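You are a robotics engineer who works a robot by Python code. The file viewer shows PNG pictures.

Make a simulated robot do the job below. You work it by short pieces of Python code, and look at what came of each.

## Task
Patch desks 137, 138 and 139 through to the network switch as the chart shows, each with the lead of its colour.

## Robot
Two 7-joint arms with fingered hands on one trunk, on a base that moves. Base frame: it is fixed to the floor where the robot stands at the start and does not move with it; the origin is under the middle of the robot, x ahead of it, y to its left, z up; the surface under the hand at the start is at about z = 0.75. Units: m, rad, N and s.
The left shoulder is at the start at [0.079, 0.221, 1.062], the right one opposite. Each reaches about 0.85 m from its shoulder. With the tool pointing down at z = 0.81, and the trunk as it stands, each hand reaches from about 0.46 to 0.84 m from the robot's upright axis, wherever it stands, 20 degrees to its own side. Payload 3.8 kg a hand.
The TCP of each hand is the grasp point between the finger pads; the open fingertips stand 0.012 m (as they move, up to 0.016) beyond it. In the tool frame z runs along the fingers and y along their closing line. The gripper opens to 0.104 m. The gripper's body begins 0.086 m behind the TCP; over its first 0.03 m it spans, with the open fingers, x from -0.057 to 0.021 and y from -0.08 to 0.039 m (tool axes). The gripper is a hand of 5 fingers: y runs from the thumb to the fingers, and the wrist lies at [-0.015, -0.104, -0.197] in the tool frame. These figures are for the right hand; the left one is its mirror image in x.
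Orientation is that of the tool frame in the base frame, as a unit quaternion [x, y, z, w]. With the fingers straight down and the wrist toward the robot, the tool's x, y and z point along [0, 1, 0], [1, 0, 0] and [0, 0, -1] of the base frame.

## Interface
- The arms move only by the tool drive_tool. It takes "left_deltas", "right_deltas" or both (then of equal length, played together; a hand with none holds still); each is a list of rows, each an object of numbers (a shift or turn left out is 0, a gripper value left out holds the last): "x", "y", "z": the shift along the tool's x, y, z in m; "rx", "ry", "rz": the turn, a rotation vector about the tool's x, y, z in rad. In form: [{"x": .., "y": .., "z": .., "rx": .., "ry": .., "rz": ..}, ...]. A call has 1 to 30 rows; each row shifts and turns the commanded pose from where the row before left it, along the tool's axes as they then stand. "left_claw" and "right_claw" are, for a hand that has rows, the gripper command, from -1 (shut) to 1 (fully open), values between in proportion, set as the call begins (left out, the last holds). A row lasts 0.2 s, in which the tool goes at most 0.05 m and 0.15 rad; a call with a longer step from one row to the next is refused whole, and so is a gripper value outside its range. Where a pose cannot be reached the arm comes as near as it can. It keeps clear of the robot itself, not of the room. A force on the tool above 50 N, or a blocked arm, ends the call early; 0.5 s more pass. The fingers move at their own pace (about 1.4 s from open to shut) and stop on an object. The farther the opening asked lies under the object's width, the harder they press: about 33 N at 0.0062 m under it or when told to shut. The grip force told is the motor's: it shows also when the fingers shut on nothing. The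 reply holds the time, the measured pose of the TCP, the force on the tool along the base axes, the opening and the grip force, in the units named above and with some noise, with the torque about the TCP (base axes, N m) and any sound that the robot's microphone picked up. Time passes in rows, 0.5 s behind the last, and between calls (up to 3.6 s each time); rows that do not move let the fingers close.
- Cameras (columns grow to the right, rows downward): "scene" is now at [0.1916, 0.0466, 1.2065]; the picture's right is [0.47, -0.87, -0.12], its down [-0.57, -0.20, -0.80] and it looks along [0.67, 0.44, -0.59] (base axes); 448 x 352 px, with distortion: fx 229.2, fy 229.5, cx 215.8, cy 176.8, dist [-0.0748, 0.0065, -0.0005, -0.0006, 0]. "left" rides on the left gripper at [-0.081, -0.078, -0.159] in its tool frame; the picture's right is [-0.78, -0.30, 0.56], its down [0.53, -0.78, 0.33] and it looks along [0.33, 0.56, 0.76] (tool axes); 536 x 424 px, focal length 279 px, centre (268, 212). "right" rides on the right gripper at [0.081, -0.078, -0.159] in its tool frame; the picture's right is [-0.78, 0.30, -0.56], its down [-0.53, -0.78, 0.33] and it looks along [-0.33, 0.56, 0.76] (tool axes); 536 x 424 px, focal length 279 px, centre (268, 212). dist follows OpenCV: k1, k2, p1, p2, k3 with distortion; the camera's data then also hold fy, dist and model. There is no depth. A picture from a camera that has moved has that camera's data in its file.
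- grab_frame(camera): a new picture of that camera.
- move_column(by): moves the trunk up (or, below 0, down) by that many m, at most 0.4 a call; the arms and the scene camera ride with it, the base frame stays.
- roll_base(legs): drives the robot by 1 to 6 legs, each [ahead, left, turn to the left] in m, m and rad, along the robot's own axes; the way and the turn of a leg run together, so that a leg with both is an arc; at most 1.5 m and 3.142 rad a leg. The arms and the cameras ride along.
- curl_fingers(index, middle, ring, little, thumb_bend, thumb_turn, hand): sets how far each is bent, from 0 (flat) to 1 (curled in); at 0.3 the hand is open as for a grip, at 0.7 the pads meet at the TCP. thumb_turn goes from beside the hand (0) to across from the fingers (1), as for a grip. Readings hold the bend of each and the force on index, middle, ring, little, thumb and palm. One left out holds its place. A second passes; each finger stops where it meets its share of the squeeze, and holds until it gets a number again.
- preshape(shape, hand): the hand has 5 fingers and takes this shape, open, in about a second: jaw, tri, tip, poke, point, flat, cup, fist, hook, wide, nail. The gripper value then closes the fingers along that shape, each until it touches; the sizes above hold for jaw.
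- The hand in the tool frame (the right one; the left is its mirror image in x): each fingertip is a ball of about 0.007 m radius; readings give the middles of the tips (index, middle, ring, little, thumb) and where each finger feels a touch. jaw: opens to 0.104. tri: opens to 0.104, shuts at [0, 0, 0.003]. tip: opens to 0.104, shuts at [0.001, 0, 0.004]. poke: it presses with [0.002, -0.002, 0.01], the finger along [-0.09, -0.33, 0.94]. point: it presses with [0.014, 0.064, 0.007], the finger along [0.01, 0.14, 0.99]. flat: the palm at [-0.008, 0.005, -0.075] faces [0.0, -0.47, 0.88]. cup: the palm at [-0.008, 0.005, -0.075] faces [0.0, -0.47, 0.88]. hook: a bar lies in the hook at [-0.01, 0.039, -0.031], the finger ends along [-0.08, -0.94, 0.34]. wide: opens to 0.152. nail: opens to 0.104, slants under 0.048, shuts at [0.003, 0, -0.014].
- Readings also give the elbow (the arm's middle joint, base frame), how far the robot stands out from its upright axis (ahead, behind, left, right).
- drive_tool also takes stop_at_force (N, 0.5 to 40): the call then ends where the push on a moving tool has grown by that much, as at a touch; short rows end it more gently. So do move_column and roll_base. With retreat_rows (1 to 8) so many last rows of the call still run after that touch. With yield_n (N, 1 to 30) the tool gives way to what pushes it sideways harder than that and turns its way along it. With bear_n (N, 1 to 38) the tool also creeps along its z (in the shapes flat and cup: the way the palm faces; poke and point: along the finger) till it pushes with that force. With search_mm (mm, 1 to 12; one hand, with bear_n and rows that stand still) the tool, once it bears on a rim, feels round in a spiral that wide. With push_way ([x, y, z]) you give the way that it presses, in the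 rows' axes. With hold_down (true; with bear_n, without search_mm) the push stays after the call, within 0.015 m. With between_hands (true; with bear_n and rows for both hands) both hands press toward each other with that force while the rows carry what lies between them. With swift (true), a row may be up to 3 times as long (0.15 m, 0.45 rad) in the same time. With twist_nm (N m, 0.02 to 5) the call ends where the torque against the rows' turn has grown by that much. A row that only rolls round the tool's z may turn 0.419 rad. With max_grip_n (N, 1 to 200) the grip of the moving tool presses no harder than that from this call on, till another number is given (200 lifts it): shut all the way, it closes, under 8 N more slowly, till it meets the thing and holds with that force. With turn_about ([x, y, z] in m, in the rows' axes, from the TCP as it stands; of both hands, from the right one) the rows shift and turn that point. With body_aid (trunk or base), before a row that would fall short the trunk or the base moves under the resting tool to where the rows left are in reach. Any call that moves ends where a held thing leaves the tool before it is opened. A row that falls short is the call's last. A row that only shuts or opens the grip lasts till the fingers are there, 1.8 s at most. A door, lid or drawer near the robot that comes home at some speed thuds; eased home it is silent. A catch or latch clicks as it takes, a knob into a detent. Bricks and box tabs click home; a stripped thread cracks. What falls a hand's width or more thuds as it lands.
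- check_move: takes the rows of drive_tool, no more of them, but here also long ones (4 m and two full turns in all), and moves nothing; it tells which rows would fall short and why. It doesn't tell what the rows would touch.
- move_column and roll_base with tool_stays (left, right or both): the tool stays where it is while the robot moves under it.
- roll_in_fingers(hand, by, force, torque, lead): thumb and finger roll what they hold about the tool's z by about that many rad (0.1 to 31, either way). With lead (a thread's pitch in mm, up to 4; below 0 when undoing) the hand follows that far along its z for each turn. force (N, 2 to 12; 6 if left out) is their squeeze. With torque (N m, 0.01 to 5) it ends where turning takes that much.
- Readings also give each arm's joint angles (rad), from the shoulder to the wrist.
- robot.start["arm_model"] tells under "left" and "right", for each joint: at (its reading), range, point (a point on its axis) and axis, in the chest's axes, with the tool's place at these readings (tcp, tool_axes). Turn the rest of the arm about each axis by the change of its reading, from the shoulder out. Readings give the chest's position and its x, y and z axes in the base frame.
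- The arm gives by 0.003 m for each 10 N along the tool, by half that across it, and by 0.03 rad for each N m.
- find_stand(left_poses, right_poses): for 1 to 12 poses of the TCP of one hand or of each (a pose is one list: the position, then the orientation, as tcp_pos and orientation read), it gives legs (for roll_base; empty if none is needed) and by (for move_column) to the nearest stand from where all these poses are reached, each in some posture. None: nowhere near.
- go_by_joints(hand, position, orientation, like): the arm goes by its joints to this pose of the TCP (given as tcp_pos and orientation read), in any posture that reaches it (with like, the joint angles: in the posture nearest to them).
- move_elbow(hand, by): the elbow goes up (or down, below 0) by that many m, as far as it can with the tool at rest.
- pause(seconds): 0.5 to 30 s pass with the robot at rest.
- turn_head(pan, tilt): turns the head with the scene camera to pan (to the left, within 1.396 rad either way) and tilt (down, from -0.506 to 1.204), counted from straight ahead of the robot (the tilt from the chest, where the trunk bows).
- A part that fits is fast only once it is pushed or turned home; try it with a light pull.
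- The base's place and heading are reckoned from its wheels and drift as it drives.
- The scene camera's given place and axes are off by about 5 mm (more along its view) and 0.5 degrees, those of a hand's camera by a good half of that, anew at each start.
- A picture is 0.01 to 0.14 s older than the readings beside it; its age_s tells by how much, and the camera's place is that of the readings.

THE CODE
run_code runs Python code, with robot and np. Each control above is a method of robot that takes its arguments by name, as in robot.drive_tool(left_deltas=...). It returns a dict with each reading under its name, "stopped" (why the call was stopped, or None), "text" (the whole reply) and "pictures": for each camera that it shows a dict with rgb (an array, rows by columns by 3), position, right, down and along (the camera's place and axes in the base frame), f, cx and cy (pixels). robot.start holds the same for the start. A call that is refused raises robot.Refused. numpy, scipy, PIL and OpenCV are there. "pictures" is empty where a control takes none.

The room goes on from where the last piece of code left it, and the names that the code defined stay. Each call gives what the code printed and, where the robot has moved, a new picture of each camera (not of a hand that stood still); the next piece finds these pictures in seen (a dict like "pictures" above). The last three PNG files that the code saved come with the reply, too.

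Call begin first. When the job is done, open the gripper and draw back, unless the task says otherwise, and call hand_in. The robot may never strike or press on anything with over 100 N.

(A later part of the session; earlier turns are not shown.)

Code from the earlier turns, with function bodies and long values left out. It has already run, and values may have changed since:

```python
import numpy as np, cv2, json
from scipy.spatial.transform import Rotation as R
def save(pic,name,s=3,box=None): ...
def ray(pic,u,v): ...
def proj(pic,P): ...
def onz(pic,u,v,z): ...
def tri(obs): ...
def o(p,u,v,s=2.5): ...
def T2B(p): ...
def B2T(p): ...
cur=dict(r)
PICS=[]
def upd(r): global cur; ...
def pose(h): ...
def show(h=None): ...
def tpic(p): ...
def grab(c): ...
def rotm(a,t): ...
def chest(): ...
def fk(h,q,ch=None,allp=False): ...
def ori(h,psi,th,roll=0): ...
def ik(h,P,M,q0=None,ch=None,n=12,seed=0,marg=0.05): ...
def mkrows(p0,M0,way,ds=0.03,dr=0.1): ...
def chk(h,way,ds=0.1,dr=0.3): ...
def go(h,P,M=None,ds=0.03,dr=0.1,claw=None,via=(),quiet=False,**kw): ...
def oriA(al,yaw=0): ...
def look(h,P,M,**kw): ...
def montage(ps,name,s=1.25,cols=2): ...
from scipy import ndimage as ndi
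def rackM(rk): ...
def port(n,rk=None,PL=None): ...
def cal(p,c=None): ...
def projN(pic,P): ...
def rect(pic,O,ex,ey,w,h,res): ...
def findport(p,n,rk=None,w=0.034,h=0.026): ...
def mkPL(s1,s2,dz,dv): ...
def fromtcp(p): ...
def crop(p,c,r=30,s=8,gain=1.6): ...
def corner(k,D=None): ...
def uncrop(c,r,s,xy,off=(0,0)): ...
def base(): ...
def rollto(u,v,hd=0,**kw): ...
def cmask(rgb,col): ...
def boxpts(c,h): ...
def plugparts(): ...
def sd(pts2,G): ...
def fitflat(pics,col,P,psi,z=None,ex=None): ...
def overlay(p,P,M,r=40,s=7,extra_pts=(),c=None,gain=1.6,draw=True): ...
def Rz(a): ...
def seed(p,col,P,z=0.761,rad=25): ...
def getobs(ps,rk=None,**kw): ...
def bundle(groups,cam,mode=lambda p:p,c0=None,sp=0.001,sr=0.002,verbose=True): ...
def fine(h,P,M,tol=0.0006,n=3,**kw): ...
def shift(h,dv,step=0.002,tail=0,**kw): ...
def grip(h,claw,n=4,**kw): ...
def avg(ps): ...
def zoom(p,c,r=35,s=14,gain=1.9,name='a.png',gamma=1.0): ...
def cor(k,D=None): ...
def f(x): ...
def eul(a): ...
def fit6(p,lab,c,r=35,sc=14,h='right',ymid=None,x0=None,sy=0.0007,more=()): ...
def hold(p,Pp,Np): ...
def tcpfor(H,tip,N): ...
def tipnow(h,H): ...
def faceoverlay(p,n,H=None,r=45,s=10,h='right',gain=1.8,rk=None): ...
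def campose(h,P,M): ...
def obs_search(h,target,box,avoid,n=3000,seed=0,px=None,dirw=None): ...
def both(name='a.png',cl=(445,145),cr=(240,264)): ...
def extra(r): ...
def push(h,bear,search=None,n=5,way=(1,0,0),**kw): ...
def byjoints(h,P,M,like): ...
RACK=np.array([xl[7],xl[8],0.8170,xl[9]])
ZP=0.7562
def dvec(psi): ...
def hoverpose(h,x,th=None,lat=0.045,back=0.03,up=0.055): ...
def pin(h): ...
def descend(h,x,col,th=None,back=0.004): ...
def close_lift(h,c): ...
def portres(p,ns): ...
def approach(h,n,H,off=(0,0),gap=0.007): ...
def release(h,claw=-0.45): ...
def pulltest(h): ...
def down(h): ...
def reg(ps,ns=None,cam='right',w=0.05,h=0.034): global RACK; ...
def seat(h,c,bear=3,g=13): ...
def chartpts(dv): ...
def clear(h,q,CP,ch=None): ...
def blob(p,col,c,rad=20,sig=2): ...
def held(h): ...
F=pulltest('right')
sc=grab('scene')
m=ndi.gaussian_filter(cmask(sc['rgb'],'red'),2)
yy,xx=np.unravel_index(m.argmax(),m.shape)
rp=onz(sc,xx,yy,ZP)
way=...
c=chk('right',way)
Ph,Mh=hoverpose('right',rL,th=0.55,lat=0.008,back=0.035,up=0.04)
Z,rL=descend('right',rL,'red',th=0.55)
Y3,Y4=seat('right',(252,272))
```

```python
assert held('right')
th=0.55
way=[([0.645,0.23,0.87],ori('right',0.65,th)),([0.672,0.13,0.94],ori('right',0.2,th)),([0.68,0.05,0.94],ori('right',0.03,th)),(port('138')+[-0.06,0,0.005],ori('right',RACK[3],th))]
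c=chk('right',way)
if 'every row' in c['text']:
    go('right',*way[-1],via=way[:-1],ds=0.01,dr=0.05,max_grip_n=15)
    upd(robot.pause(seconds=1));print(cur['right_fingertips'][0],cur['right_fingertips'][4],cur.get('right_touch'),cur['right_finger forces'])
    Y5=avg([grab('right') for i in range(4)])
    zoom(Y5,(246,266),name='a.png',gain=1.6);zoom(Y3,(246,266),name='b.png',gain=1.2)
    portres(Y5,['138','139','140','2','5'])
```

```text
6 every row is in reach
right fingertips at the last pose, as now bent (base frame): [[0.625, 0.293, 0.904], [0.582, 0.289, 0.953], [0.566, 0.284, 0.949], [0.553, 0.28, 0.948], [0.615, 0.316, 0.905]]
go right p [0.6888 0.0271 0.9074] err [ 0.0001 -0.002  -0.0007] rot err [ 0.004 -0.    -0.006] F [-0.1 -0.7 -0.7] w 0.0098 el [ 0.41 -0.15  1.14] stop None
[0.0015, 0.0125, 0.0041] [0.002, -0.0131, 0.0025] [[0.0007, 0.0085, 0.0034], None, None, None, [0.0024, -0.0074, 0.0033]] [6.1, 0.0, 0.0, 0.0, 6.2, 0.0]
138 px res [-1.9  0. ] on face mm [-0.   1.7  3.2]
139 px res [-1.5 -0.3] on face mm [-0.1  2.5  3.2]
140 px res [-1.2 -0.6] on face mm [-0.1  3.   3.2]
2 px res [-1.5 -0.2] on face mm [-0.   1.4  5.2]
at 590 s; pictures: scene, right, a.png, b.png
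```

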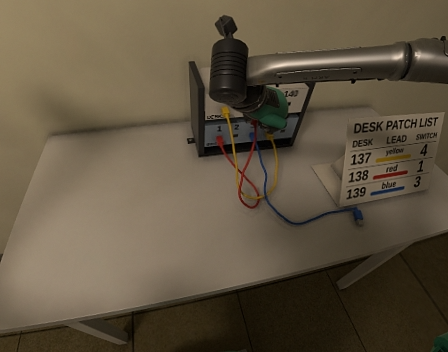

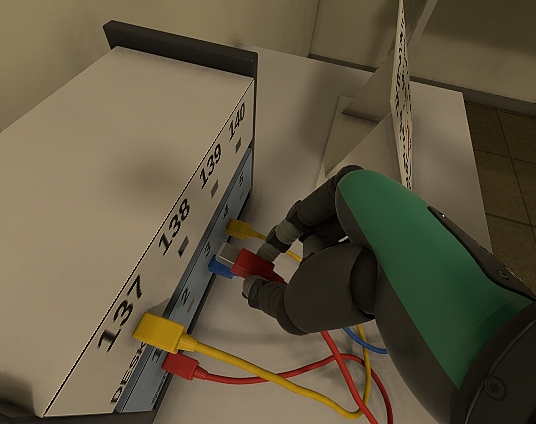

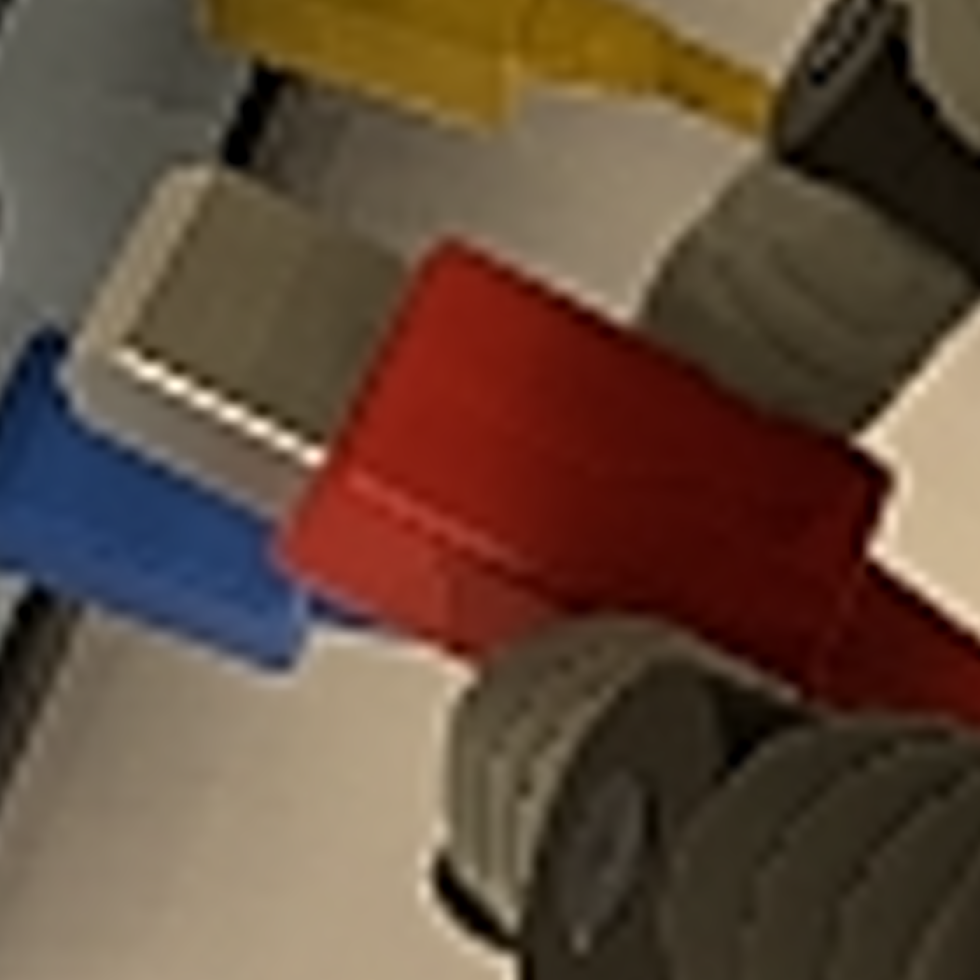

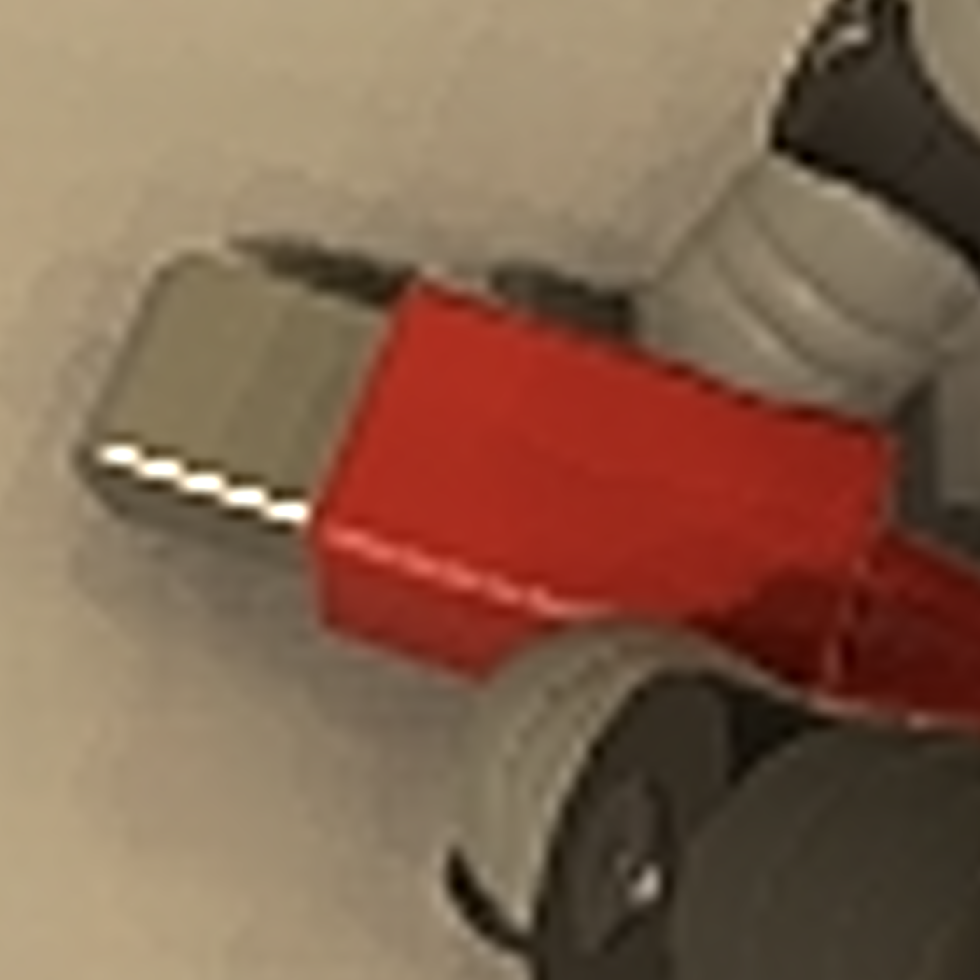

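```python
Pb,Nb=fit6(Y3,dict(tFR=(415,270),tBR=(900,435),tFL=(310,530),bFL=(322,628),ntR=(160,270),ntL=(72,455),ctR=(195,255),ctL=(100,452),cbL=(110,515),rtL=(308,513)),(246,266),ymid=np.array([0.0005,-0.0005,0.0045]),x0=np.r_[rL,0,0])
Pa,Na=fit6(Y5,dict(tFR=(448,232),tBR=(898,478),tFL=(335,465),bFL=(270,555),ntR=(165,178),ntL=(70,345),ctR=(212,172),ctL=(118,350),cbL=(78,415),rtL=(325,455)),(246,266),ymid=np.array([0.0015,0.0005,0.0034]))
print(port('138'))
montage([overlay(Y3,Pb,Nb,r=40,s=8,gain=1.2),overlay(Y5,Pa,Na,r=40,s=8,gain=1.6)],'a.png',1)
```

```text
plug [0.632  0.2924 0.7577] yaw,pitch,roll [ 0.955 -0.046  0.045] sig [0.0005 0.0001 0.0012 0.0129 0.0255 0.0307] rms 0.93
 pinch in plug frame [-6.5  0.4  0.8] tip [0.6467 0.3133 0.7566]
plug [0.6981 0.0277 0.9023] yaw,pitch,roll [-0.052  0.249  0.176] sig [0.0002 0.0004 0.001  0.0127 0.0279 0.0305] rms 1.17
 pinch in plug frame [-6.2  0.5  4. ] tip [0.7229 0.0264 0.9086]
[0.7487 0.0291 0.9031]
at 590 s; pictures: a.png
```

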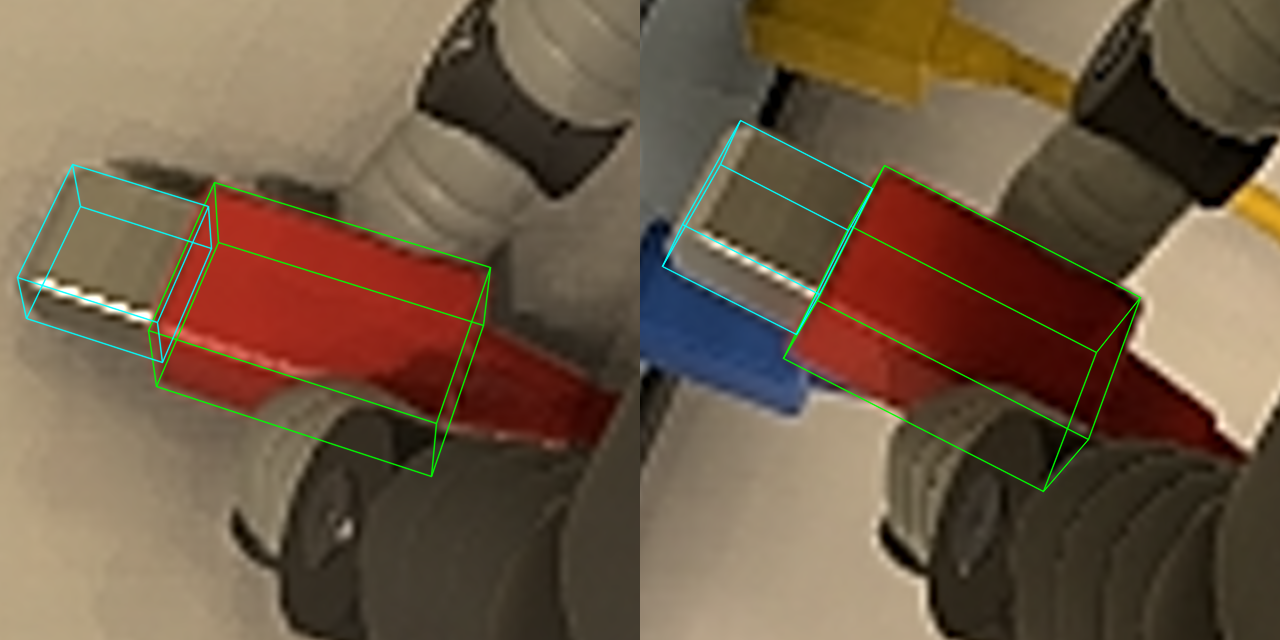

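```python
CT_={}
for h in('left','right'):
    ps=[p for p in PICS if p['cam']==h]
    t=np.array([p['tcp'][1].T@(p['position']-p['tcp'][0]) for p in ps]);Rs=R.from_matrix([p['tcp'][1].T@np.c_[p['right'],p['down'],p['along']] for p in ps])
    CT_[h]=(np.median(t,0),Rs.mean().as_matrix());print(h,CT_[h][0],t.std(0))
def rigid(p):
    q=dict(p);P,M=p['tcp'];t,C=CT_[p['cam']];q['position']=P+M@t;q['right'],q['down'],q['along']=(M@C).T;return q
def inhand(p,lab,c,ym,bias=(0,0.03,-0.05),h='right'):
    q=rigid(p);Pa,Na=fit6(q,lab,c,h=h,ymid=np.array(ym));e=R.from_matrix(Na).as_euler('ZYX');e[1]*=-1
    return hold(q,Pa,eul(e+np.array(bias)))
la=dict(tFR=(448,232),tBR=(898,478),tFL=(335,465),bFL=(270,555),ntR=(165,178),ntL=(70,345),ctR=(212,172),ctL=(118,350),cbL=(78,415),rtL=(325,455))
H=inhand(Y5,la,(246,266),[0.0015,0.0005,0.0034])
grip('right',-1,3,max_grip_n=20)
Pt,Mt=tcpfor(H,port('138')+[-0.022,0,0],rackM(RACK));print(Pt,Mt[:,2])
go('right',Pt,Mt,ds=0.003,dr=0.03)
upd(robot.pause(seconds=1));print(cur['right_fingertips'][0],cur['right_fingertips'][4],cur.get('right_touch'),cur['right_finger forces'])
Y6=avg([grab('right') for i in range(4)])
zoom(Y6,(246,266),name='a.png',gain=1.6)
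```

```text
left [-0.0809 -0.0786 -0.1595] [0.0007 0.0009 0.0008]
right [ 0.0815 -0.0786 -0.1602] [0.001  0.0008 0.0007]
plug [0.6972 0.0275 0.9027] yaw,pitch,roll [-0.053  0.248  0.182] sig [0.0002 0.0004 0.001  0.0126 0.0278 0.0303] rms 1.15
 pinch in plug frame [-5.5  0.7  3.4] tip [0.722  0.0261 0.909 ]
grip w 0.0103 g 8.5 ff [8.3, 0.1, 0.1, 0.0, 8.2, 0.0] F [ 0.1  0.1 -0.3] p [0.6888 0.0273 0.9073] tips [0.0007, 0.0113, 0.0043] [0.0007, -0.0141, 0.0028] None
[0.6942 0.0285 0.9099] [ 0.2697 -0.0766 -0.9599]
go right p [0.6912 0.0307 0.9098] err [-0.003   0.0022 -0.0001] rot err [-0.004 -0.    -0.001] F [ 0.7 -0.5 -0.1] w 0.0103 el [ 0.42 -0.11  1.15] stop None
[0.0007, 0.0113, 0.0043] [0.0012, -0.0135, 0.0029] [[0.0011, 0.008, 0.004], None, None, None, [0.0008, -0.0074, 0.0033]] [8.1, 0.1, 0.1, 0.0, 8.4, 0.0]
at 598 s; pictures: scene, right, a.png
```

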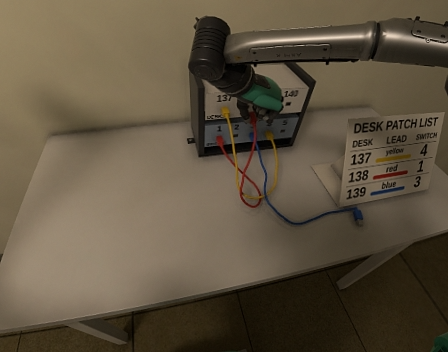

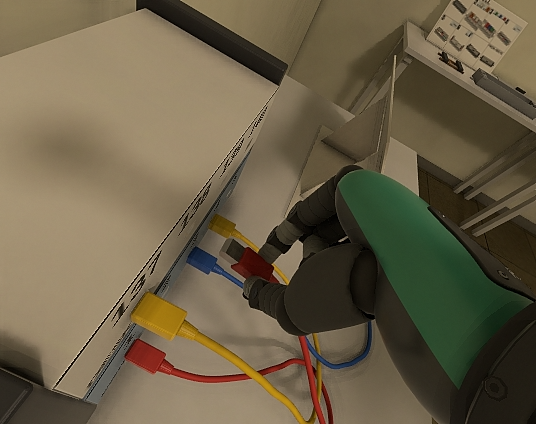

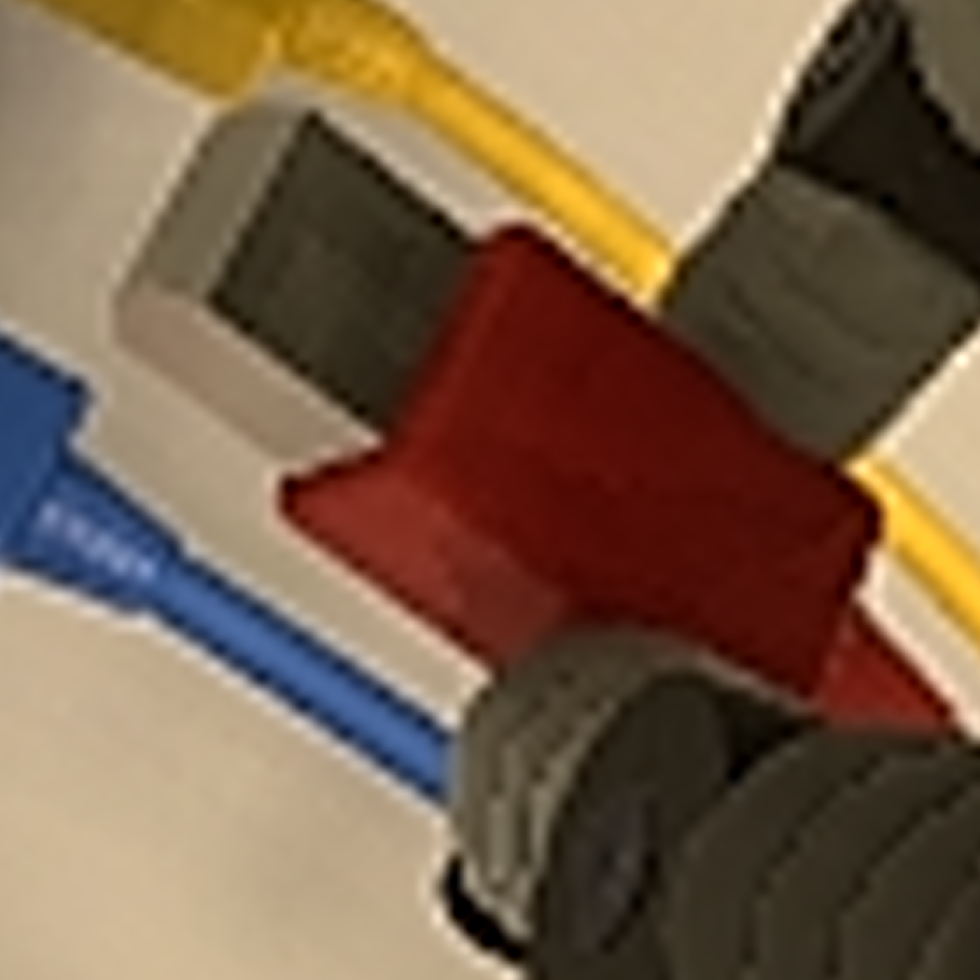

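```python
la=dict(tFR=(515,215),tBR=(890,512),tFL=(388,445),bFL=(270,492),ntR=(258,105),ntL=(155,290),ctR=(312,108),ctL=(205,297),cbL=(125,348),rtL=(385,435))
H=inhand(Y6,la,(246,266),[0.001,0.0003,0.0036],bias=(0,0.02,-0.04))
P,M=pose('right');Np=M@H[1];e=R.from_matrix(Np).as_euler('ZYX');e[1]*=-1;print('abs ypr',e,'tip-port',(tipnow('right',H)-port('138'))*1000)
montage([overlay(rigid(Y6),P+M@H[0],Np,r=40,s=8,gain=1.6)],'a.png',1,1)
portres(rigid(Y6),['138','139','140']);portres(Y6,['138','139','140'])
```

```text
plug [0.698  0.0295 0.9021] yaw,pitch,roll [ 0.01   0.278 -0.032] sig [0.0002 0.0006 0.0011 0.0145 0.0222 0.0294] rms 1.13
 pinch in plug frame [-3.7  1.5  5.7] tip [0.7226 0.0297 0.9091]
abs ypr [ 0.0099  0.2979 -0.0721] tip-port [-26.2035   0.6757   6.5521]
at 598 s; pictures: a.png
```

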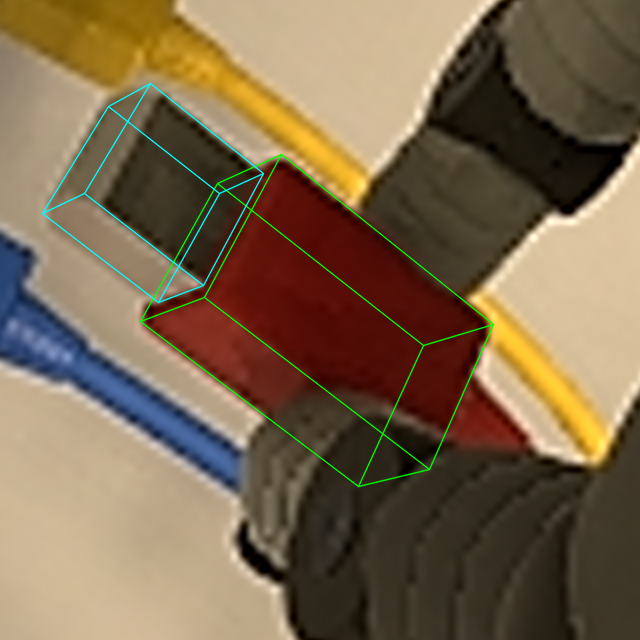

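```python
N=eul([RACK[3],0.298,-0.03])
Pt,Mt=tcpfor(H,port('138')+[-0.007,0,0.0005],N)
go('right',Pt,Mt,ds=0.002,dr=0.02,stop_at_force=3);fine('right',Pt,Mt)
Y6=avg([grab('right') for i in range(2)]);print('tip-port',((tipnow('right',H)-port('138'))*1000).round(1))
r=shift('right',[0.012,0,0],0.0006,stop_at_force=2)
print('tip-port',((tipnow('right',H)-port('138'))*1000).round(1),r['right_finger forces'],r.get('right_touch'))
Y7=grab('right')
montage([faceoverlay(rigid(p),'138',H,r=40,s=8,gain=1.6) for p in(Y6,Y7)],'a.png',1)
```

```text
go right p [0.7117 0.0277 0.9033] err [ 0.0012 -0.0015 -0.0004] rot err [-0.    -0.002  0.004] F [-0.6  0.2  0.4] w 0.0103 el [ 0.42 -0.12  1.14] stop None
fine [0.711  0.0288 0.9037] err [ 0.5 -0.4  0. ] rot [-0.    -0.002  0.004] F [ 0.3 -0.9 -0.5]
tip-port [-6.5 -0.2  0.6]
shift [0.7199 0.0283 0.9015] moved [ 9.  -0.5 -2.2] F [-3.1  0.5 -0.8] w 0.0103 ff [10.7, 0.1, 0.0, 0.0, 11.0, 0.0] stop stopped in row 18 (right hand): the force on the tool changed by as much as was asked; the commanded pose now lies on the row's line, as far along as the tool got
tip-port [ 2.5 -0.7 -1.7] [10.7, 0.1, 0.0, 0.0, 11.0, 0.0] [[0.0008, 0.0086, 0.0041], None, None, None, [0.0011, -0.0073, 0.0035]]
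at 609 s; pictures: scene, right, a.png
```

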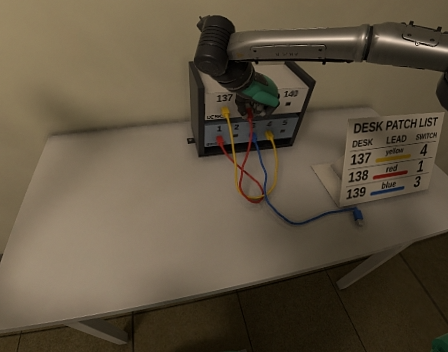

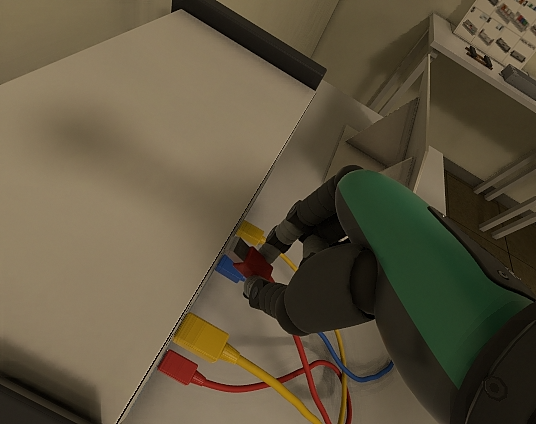

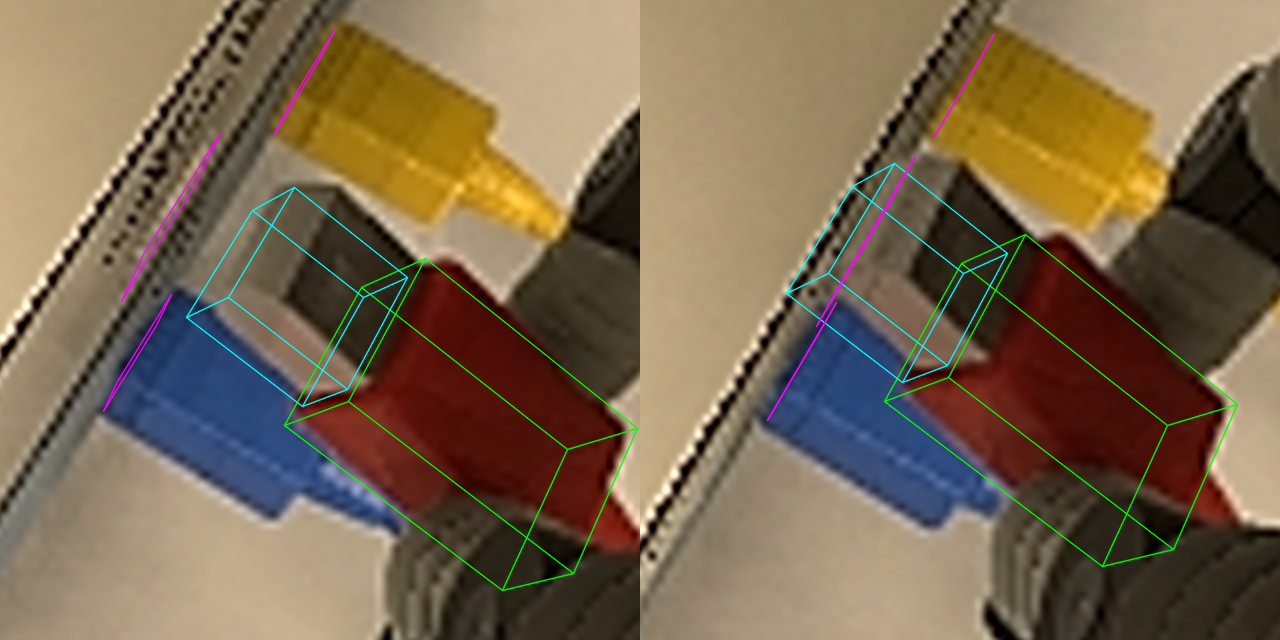

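```python
p,m=pose('right')
way=[(p+[-0.035,0,0.003],m),([0.675,0.06,0.94],ori('right',0.05,0.3)),([0.668,0.13,0.93],ori('right',0.25,0.3)),([0.645,0.23,0.85],ori('right',0.7,0.3)),([0.628,0.28,0.785],ori('right',0.95,0.25))]
c=chk('right',way)
if 'every row' in c['text']:
    go('right',*way[-1],via=way[:-1],ds=0.015,dr=0.07)
    print(held('right'))
    r=shift('right',[0,0,-0.026],0.0015,stop_at_force=2.5)
    a=grab('right')
    grip('right',-0.3,4)
    p,m=pose('right');go('right',p+[-0.015,-0.015,0.045],m,via=[(p+[0,0,0.02],m)],ds=0.008)
    Z=grab('right');montage([crop(a,(252,272),50,6,1.3)[0],crop(Z,(225,275),50,6,1.3)[0]],'a.png',1)
```

```text
6 every row is in reach
right fingertips at the last pose, as now bent (base frame): [[0.474, 0.509, 0.781], [0.455, 0.487, 0.84], [0.448, 0.472, 0.842], [0.445, 0.459, 0.844], [0.451, 0.515, 0.782]]
go right p [0.6283 0.2808 0.7859] err [0.0003 0.0008 0.0009] rot err [-0.003 -0.001 -0.003] F [-0.4 -0.1  0.5] w 0.0111 el [ 0.46 -0.    1.12] stop None
True
shift [0.6262 0.2815 0.7648] moved [ -2.1   0.7 -21.1] F [ 0.8  0.4 -0.2] w 0.0101 ff [12.0, 0.0, 0.1, 0.0, 12.1, 0.0] stop stopped in row 17 (right hand): the force on the tool changed by as much as was asked; the commanded pose now lies on the row's line, as far along as the tool got
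grip w 0.0356 g 0.0 ff [0.1, 0.0, 0.0, 0.0, 0.1, 0.1] F [-0.1 -0.1 -0.1] p [0.6267 0.2814 0.765 ] tips [0.0001, 0.0254, 0.0042] [0.0009, -0.0266, 0.0028] None
go right p [0.6128 0.2664 0.8106] err [ 0.0012 -0.      0.0006] rot err [0. 0. 0.] F [ 0.2 -0.1  0.4] w 0.0356 el [ 0.46 -0.02  1.13] stop None
at 624 s; pictures: scene, right, a.png
```

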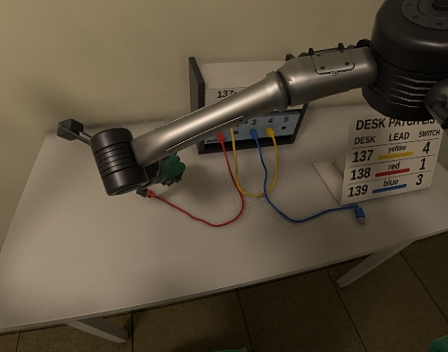

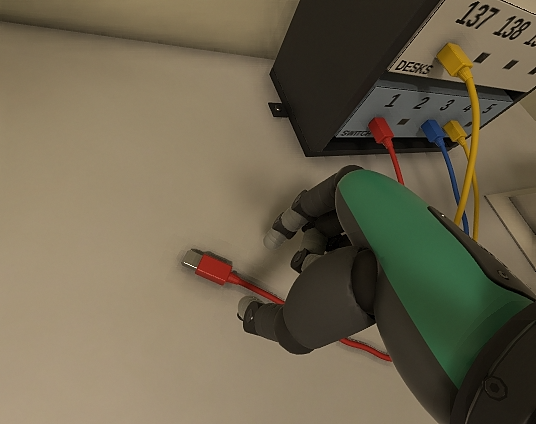

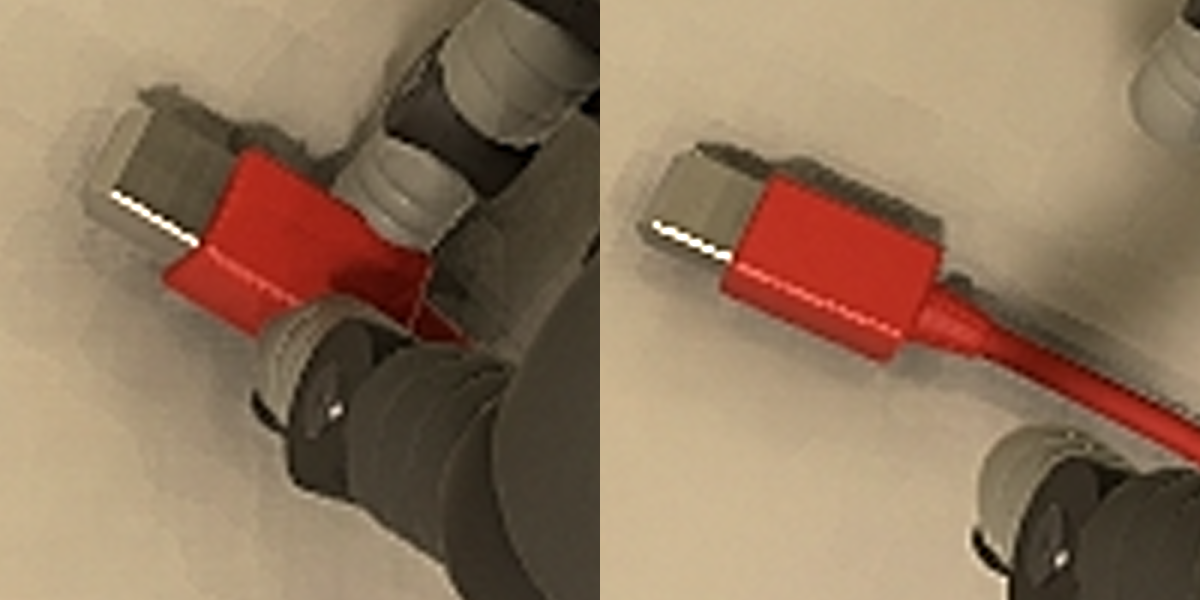

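```python
rL=fitflat([Z],'red',seed(Z,'red',[0.635,0.295,ZP],z=ZP,rad=30),0.9,ZP);print(rL)
upd(robot.preshape(shape='tri',hand='right'))
grip('right',-0.48,3,max_grip_n=15)
th=0.07
d,l=dvec(rL[3]);M=ori('right',rL[3],th);G=rL[:3]-0.007*d;G[2]=0.7625
c=chk('right',[(G+[0,0,0.04],M),(G,M),([0.645,0.23,0.87],ori('right',0.65,th)),([0.672,0.13,0.94],ori('right',0.2,th)),([0.68,0.05,0.94],ori('right',0.03,th)),([0.73,0.03,0.91],ori('right',0.03,th))])
if 'every row' in c['text']:
    Z,rL=descend('right',rL,'red',th=th,back=0.007)
    print(cur['right_fingertips'])
    montage([overlay(Z,rL[:3],Rz(rL[3]),r=55,s=6,gain=1.3)],'a.png',1,1)
```

```text
[0.6329 0.2863 0.7562 0.9396]
grip w 0.0271 g 0.0 ff [0.0, 0.0, 0.1, 0.0, 0.1, 0.0] F [-0.2 -0.2  0.2] p [0.6127 0.2665 0.8102] tips [0.01, 0.02, 0.0035] [0.0004, -0.0224, 0.0024] None
8 every row is in reach
right fingertips at the last pose, as now bent (base frame): [[0.673, 0.307, 0.907], [0.657, 0.298, 0.905], [0.627, 0.315, 0.963], [0.616, 0.311, 0.969], [0.647, 0.341, 0.907]]
go right p [0.6287 0.2805 0.7808] err [0.0001 0.001  0.0003] rot err [-0.003 -0.002  0.002] F [0.  0.  0.1] w 0.027 el [0.46 0.02 1.11] stop None
fine [0.6288 0.2808 0.7769] err [ 0.2  1.2 -1.6] rot [ 0.005 -0.004 -0.001] F [ 0.1  0.3 -0.4]
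shift [0.6287 0.28   0.7664] moved [ -0.1  -0.8 -10.5] F [0.8 0.2 0. ] w 0.027 ff [0.1, 0.0, 0.1, 0.0, 0.0, 0.0] stop None
refit [0.6326 0.286  0.7562 0.9343]
fine [0.6288 0.2789 0.7665] err [ 0.5 -0.4  0.1] rot [-0.003 -0.002 -0.003] F [-0.  -0.5  0.2]
shift [0.6282 0.278  0.7633] moved [-0.6 -0.9 -3.2] F [ 0.1 -0.4  2.4] w 0.0259 ff [0.0, 2.2, 0.1, 0.1, 0.1, 0.0] stop stopped in row 10 (right hand): the force on the tool changed by as much as was asked; the commanded pose now lies on the row's line, as far along as the tool got
[None, [-0.0133, 0.0182, 0.012], None, None, None]
refit [0.6316 0.2849 0.7562 0.9361] pinch in plug frame [-6.6 -0.9  3.7]
[[0.0088, 0.0211, 0.0033], [-0.0094, 0.0198, 0.0045], [-0.025, -0.0071, -0.0547], [-0.0358, -0.0075, -0.0622], [0.0004, -0.0224, 0.0024]]
at 634 s; pictures: scene, right, a.png
```

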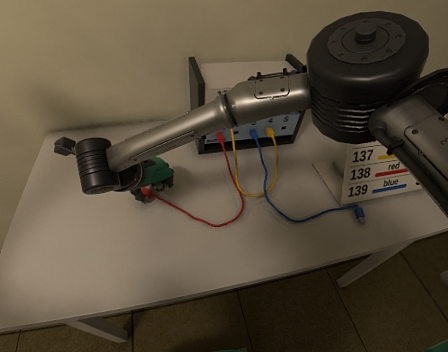

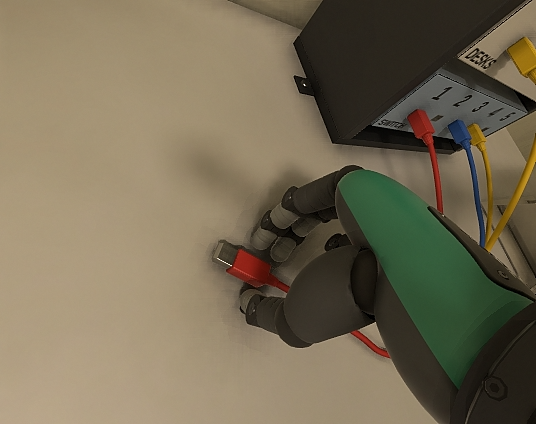

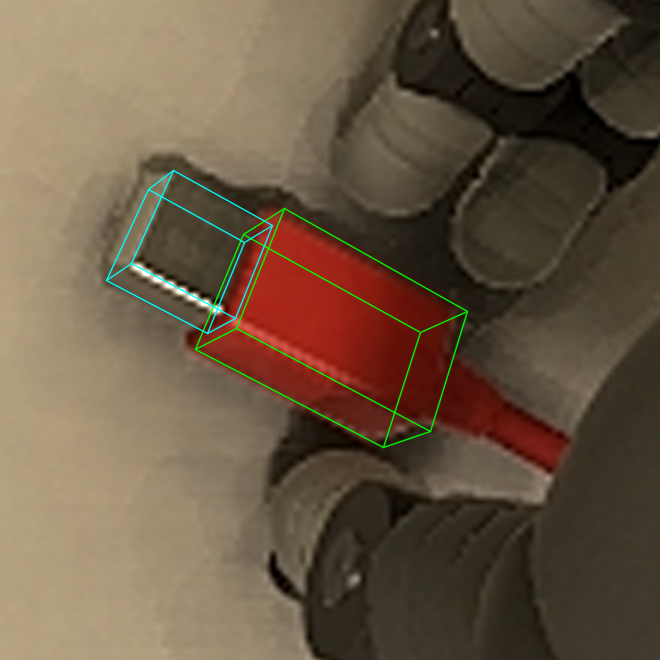

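```python
Y3,Y4=seat('right',(252,272),g=15)
print(cur['right_fingertips'])
```

```text
bear [0.6282 0.2775 0.7626] [ 0.1 -0.7  2.3] [0.1, 3.1, 0.0, 0.0, 0.0, 0.0] [None, [-0.0129, 0.0188, 0.012], None, None, None]
grip w 0.008 g 6.0 ff [4.3, 2.9, 0.0, 0.0, 8.1, 0.0] F [ 0.1 -0.1  2.6] p [0.6281 0.2775 0.7624] tips [0.0089, 0.0117, 0.0041] [0.0002, -0.0113, 0.0026] None
[[0.0085, 0.0076, 0.004], [-0.0086, 0.006, 0.0049], None, None, [0.0009, -0.0081, 0.0042]]
grip w 0.0067 g 10.3 ff [6.4, 3.9, 0.1, 0.0, 11.7, 0.0] F [0.2 0.  2.8] p [0.6283 0.2775 0.7624] tips [0.0089, 0.0117, 0.0041] [0.0002, -0.0113, 0.0026] None
[[0.0069, 0.0076, 0.0041], [-0.0086, 0.0063, 0.0042], None, None, [-0.0006, -0.0069, 0.0038]]
shift [0.6282 0.2804 0.7755] moved [-0.1  2.9 13.1] F [-0.  -0.1 -0.4] w 0.005 ff [8.2, 6.2, 0.0, 0.0, 14.7, 0.0] stop None
[[0.0088, 0.0078, 0.0046], [-0.0079, 0.0065, 0.0051], None, None, [0.0004, -0.0059, 0.0043]]
[[0.0085, 0.0116, 0.0059], [-0.0076, 0.0107, 0.0042], [-0.0248, -0.0035, -0.0654], [-0.0368, -0.0054, -0.0711], [-0.0003, -0.0112, 0.0031]]
at 640 s; pictures: scene, right, a.png
```

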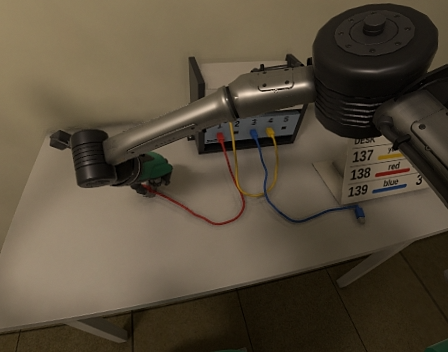

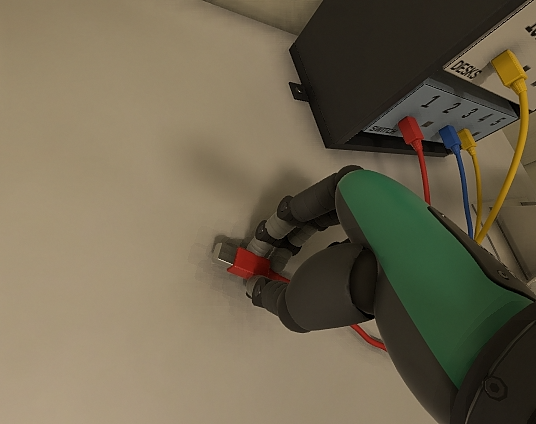

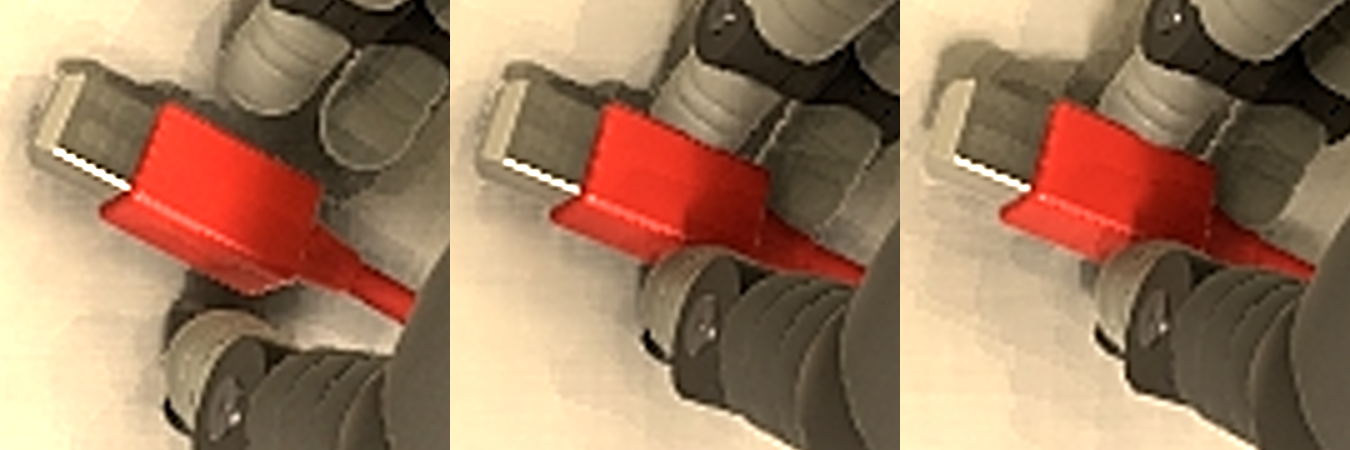

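```python
assert held('right')
way=[([0.645,0.23,0.87],ori('right',0.6,th)),([0.672,0.13,0.94],ori('right',0.1,th)),([0.68,0.05,0.94],ori('right',-0.08,th)),(port('138')+[-0.06,0,0.006],ori('right',RACK[3]-0.11,th))]
c=chk('right',way)
if 'every row' in c['text']:
    go('right',*way[-1],via=way[:-1],ds=0.012,dr=0.06)
    a=grab('right')
    upd(robot.pause(seconds=2));print(cur['right_fingertips'],cur.get('right_touch'),cur['right_finger forces'])
    Y5=avg([grab('right') for i in range(4)])
    zoom(Y5,(246,262),name='a.png',gain=1.6);zoom(Y3,(246,262),name='b.png',gain=1.2)
    montage([crop(p,(252,268),45,5,1.6)[0] for p in(Y4,a,Y5)],'c.png',1,3)
```

```text
6 every row is in reach
right fingertips at the last pose, as now bent (base frame): [[0.632, 0.295, 0.905], [0.615, 0.29, 0.905], [0.59, 0.297, 0.974], [0.577, 0.295, 0.978], [0.616, 0.314, 0.907]]
go right p [0.6895 0.0292 0.9087] err [ 0.0008  0.0001 -0.0004] rot err [ 0.002 -0.004  0.001] F [ 0.4 -0.6 -0.8] w 0.0049 el [ 0.43 -0.08  1.17] stop None
[[0.0085, 0.0116, 0.0059], [-0.0076, 0.0107, 0.0042], [-0.0248, -0.0035, -0.0654], [-0.0368, -0.0054, -0.0711], [-0.0003, -0.0112, 0.0031]] [[0.0097, 0.0078, 0.0038], [-0.0083, 0.0055, 0.0057], None, None, [-0.0003, -0.0063, 0.0036]] [7.9, 5.7, 0.1, 0.0, 14.4, 0.0]
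at 649 s; pictures: scene, right, a.png, b.png, c.png
```

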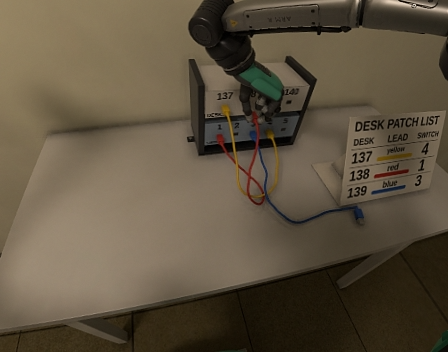

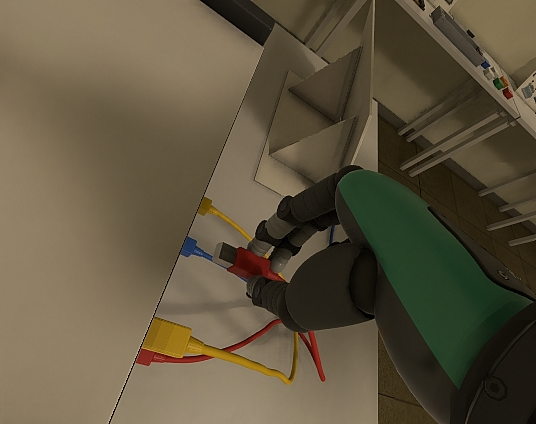

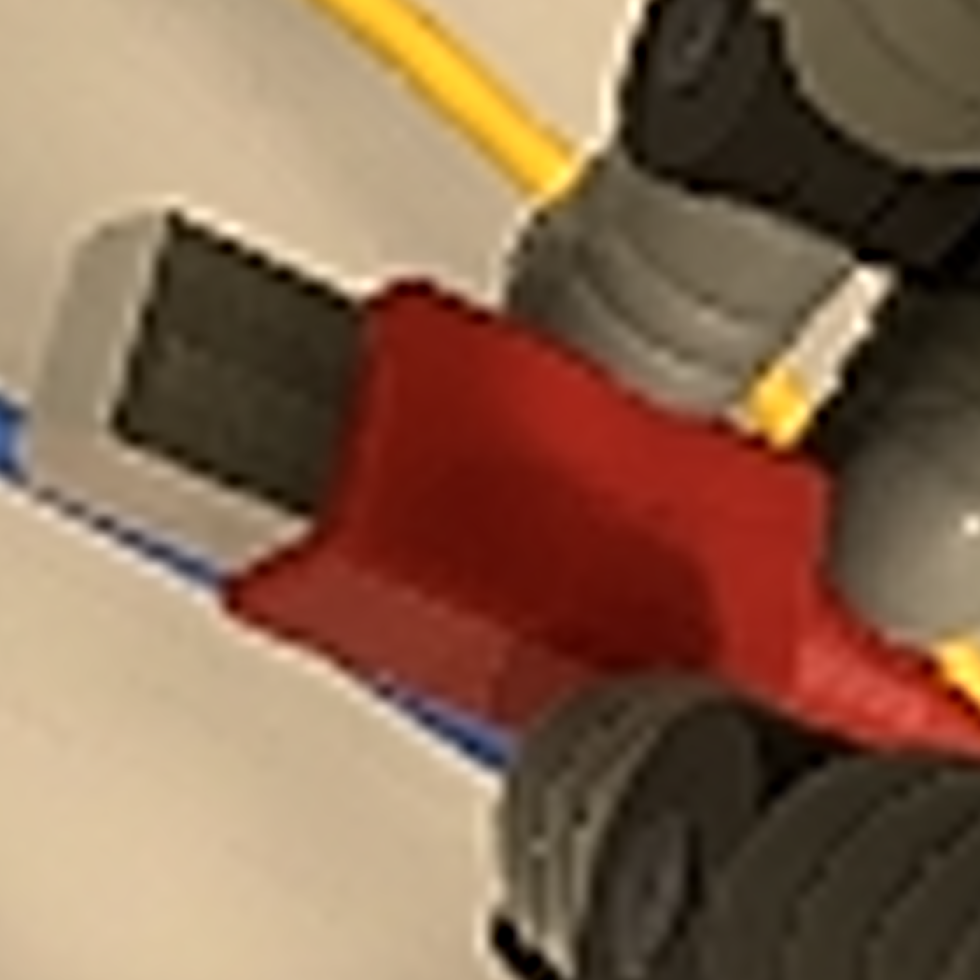

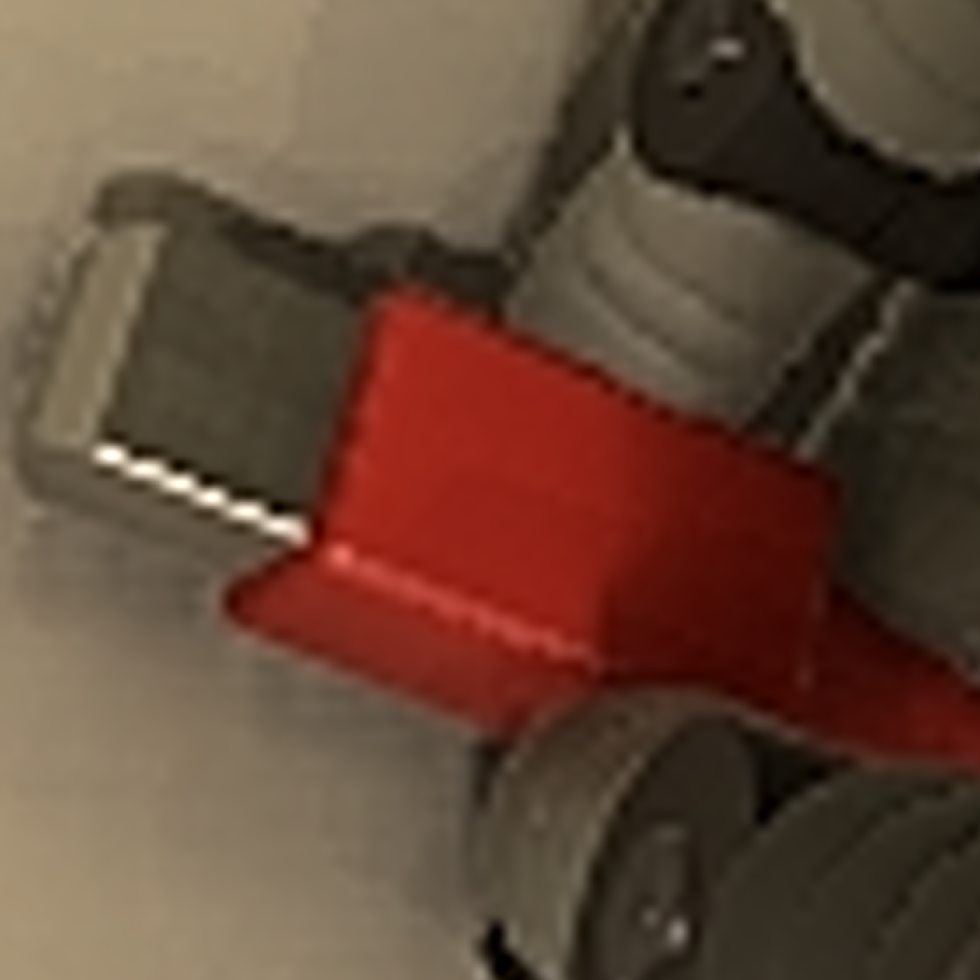

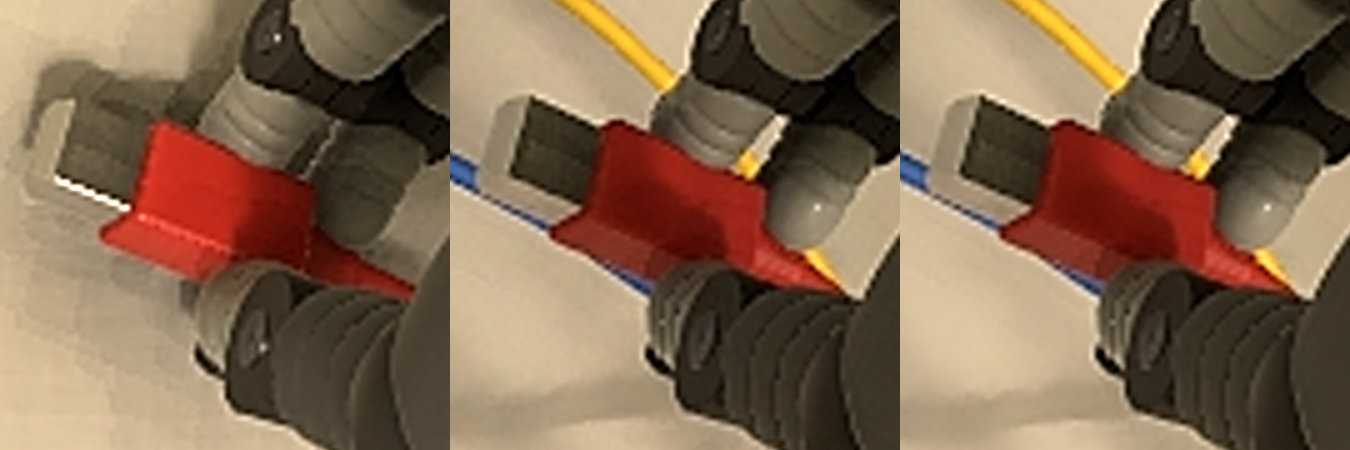

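```python
ym=np.array([0.0,0.0003,0.0038])
Pb,Nb=fit6(rigid(Y3),dict(tFR=(405,282),tBR=(842,475),tFL=(322,545),bFL=(215,608),ctR=(168,220),ctL=(92,448),rtL=(308,535),cbL=(25,495)),(246,262),ymid=ym-[0,0.0007,0],x0=np.r_[rL,0,0])
la=dict(tFR=(415,272),tBR=(830,462),tFL=(325,530),bFL=(215,598),ctR=(172,205),ctL=(105,432),rtL=(315,520),cbL=(25,480))
Pa,Na=fit6(rigid(Y5),la,(246,262),ymid=ym)
print(port('138'),pose('right')[0],RACK[3])
montage([overlay(rigid(Y3),Pb,Nb,r=40,s=8,gain=1.2),overlay(rigid(Y5),Pa,Na,r=40,s=8,gain=1.6)],'a.png',1)
```

```text
plug [0.6331 0.2849 0.7562] yaw,pitch,roll [1.022 0.008 0.053] sig [0.0002 0.0007 0.0012 0.0124 0.0254 0.0294] rms 0.99
 pinch in plug frame [-7.8  0.8  2.8] tip [0.6464 0.3067 0.7564]
plug [0.6985 0.0287 0.9026] yaw,pitch,roll [0.02  0.062 0.07 ] sig [0.0005 0.0005 0.0012 0.0122 0.0241 0.0287] rms 0.94
 pinch in plug frame [-7.9  1.5  3.4] tip [0.724  0.0292 0.9042]
[0.7487 0.0291 0.9031] [0.6893 0.0294 0.909 ] 0.027525619041574047
at 649 s; pictures: a.png
```

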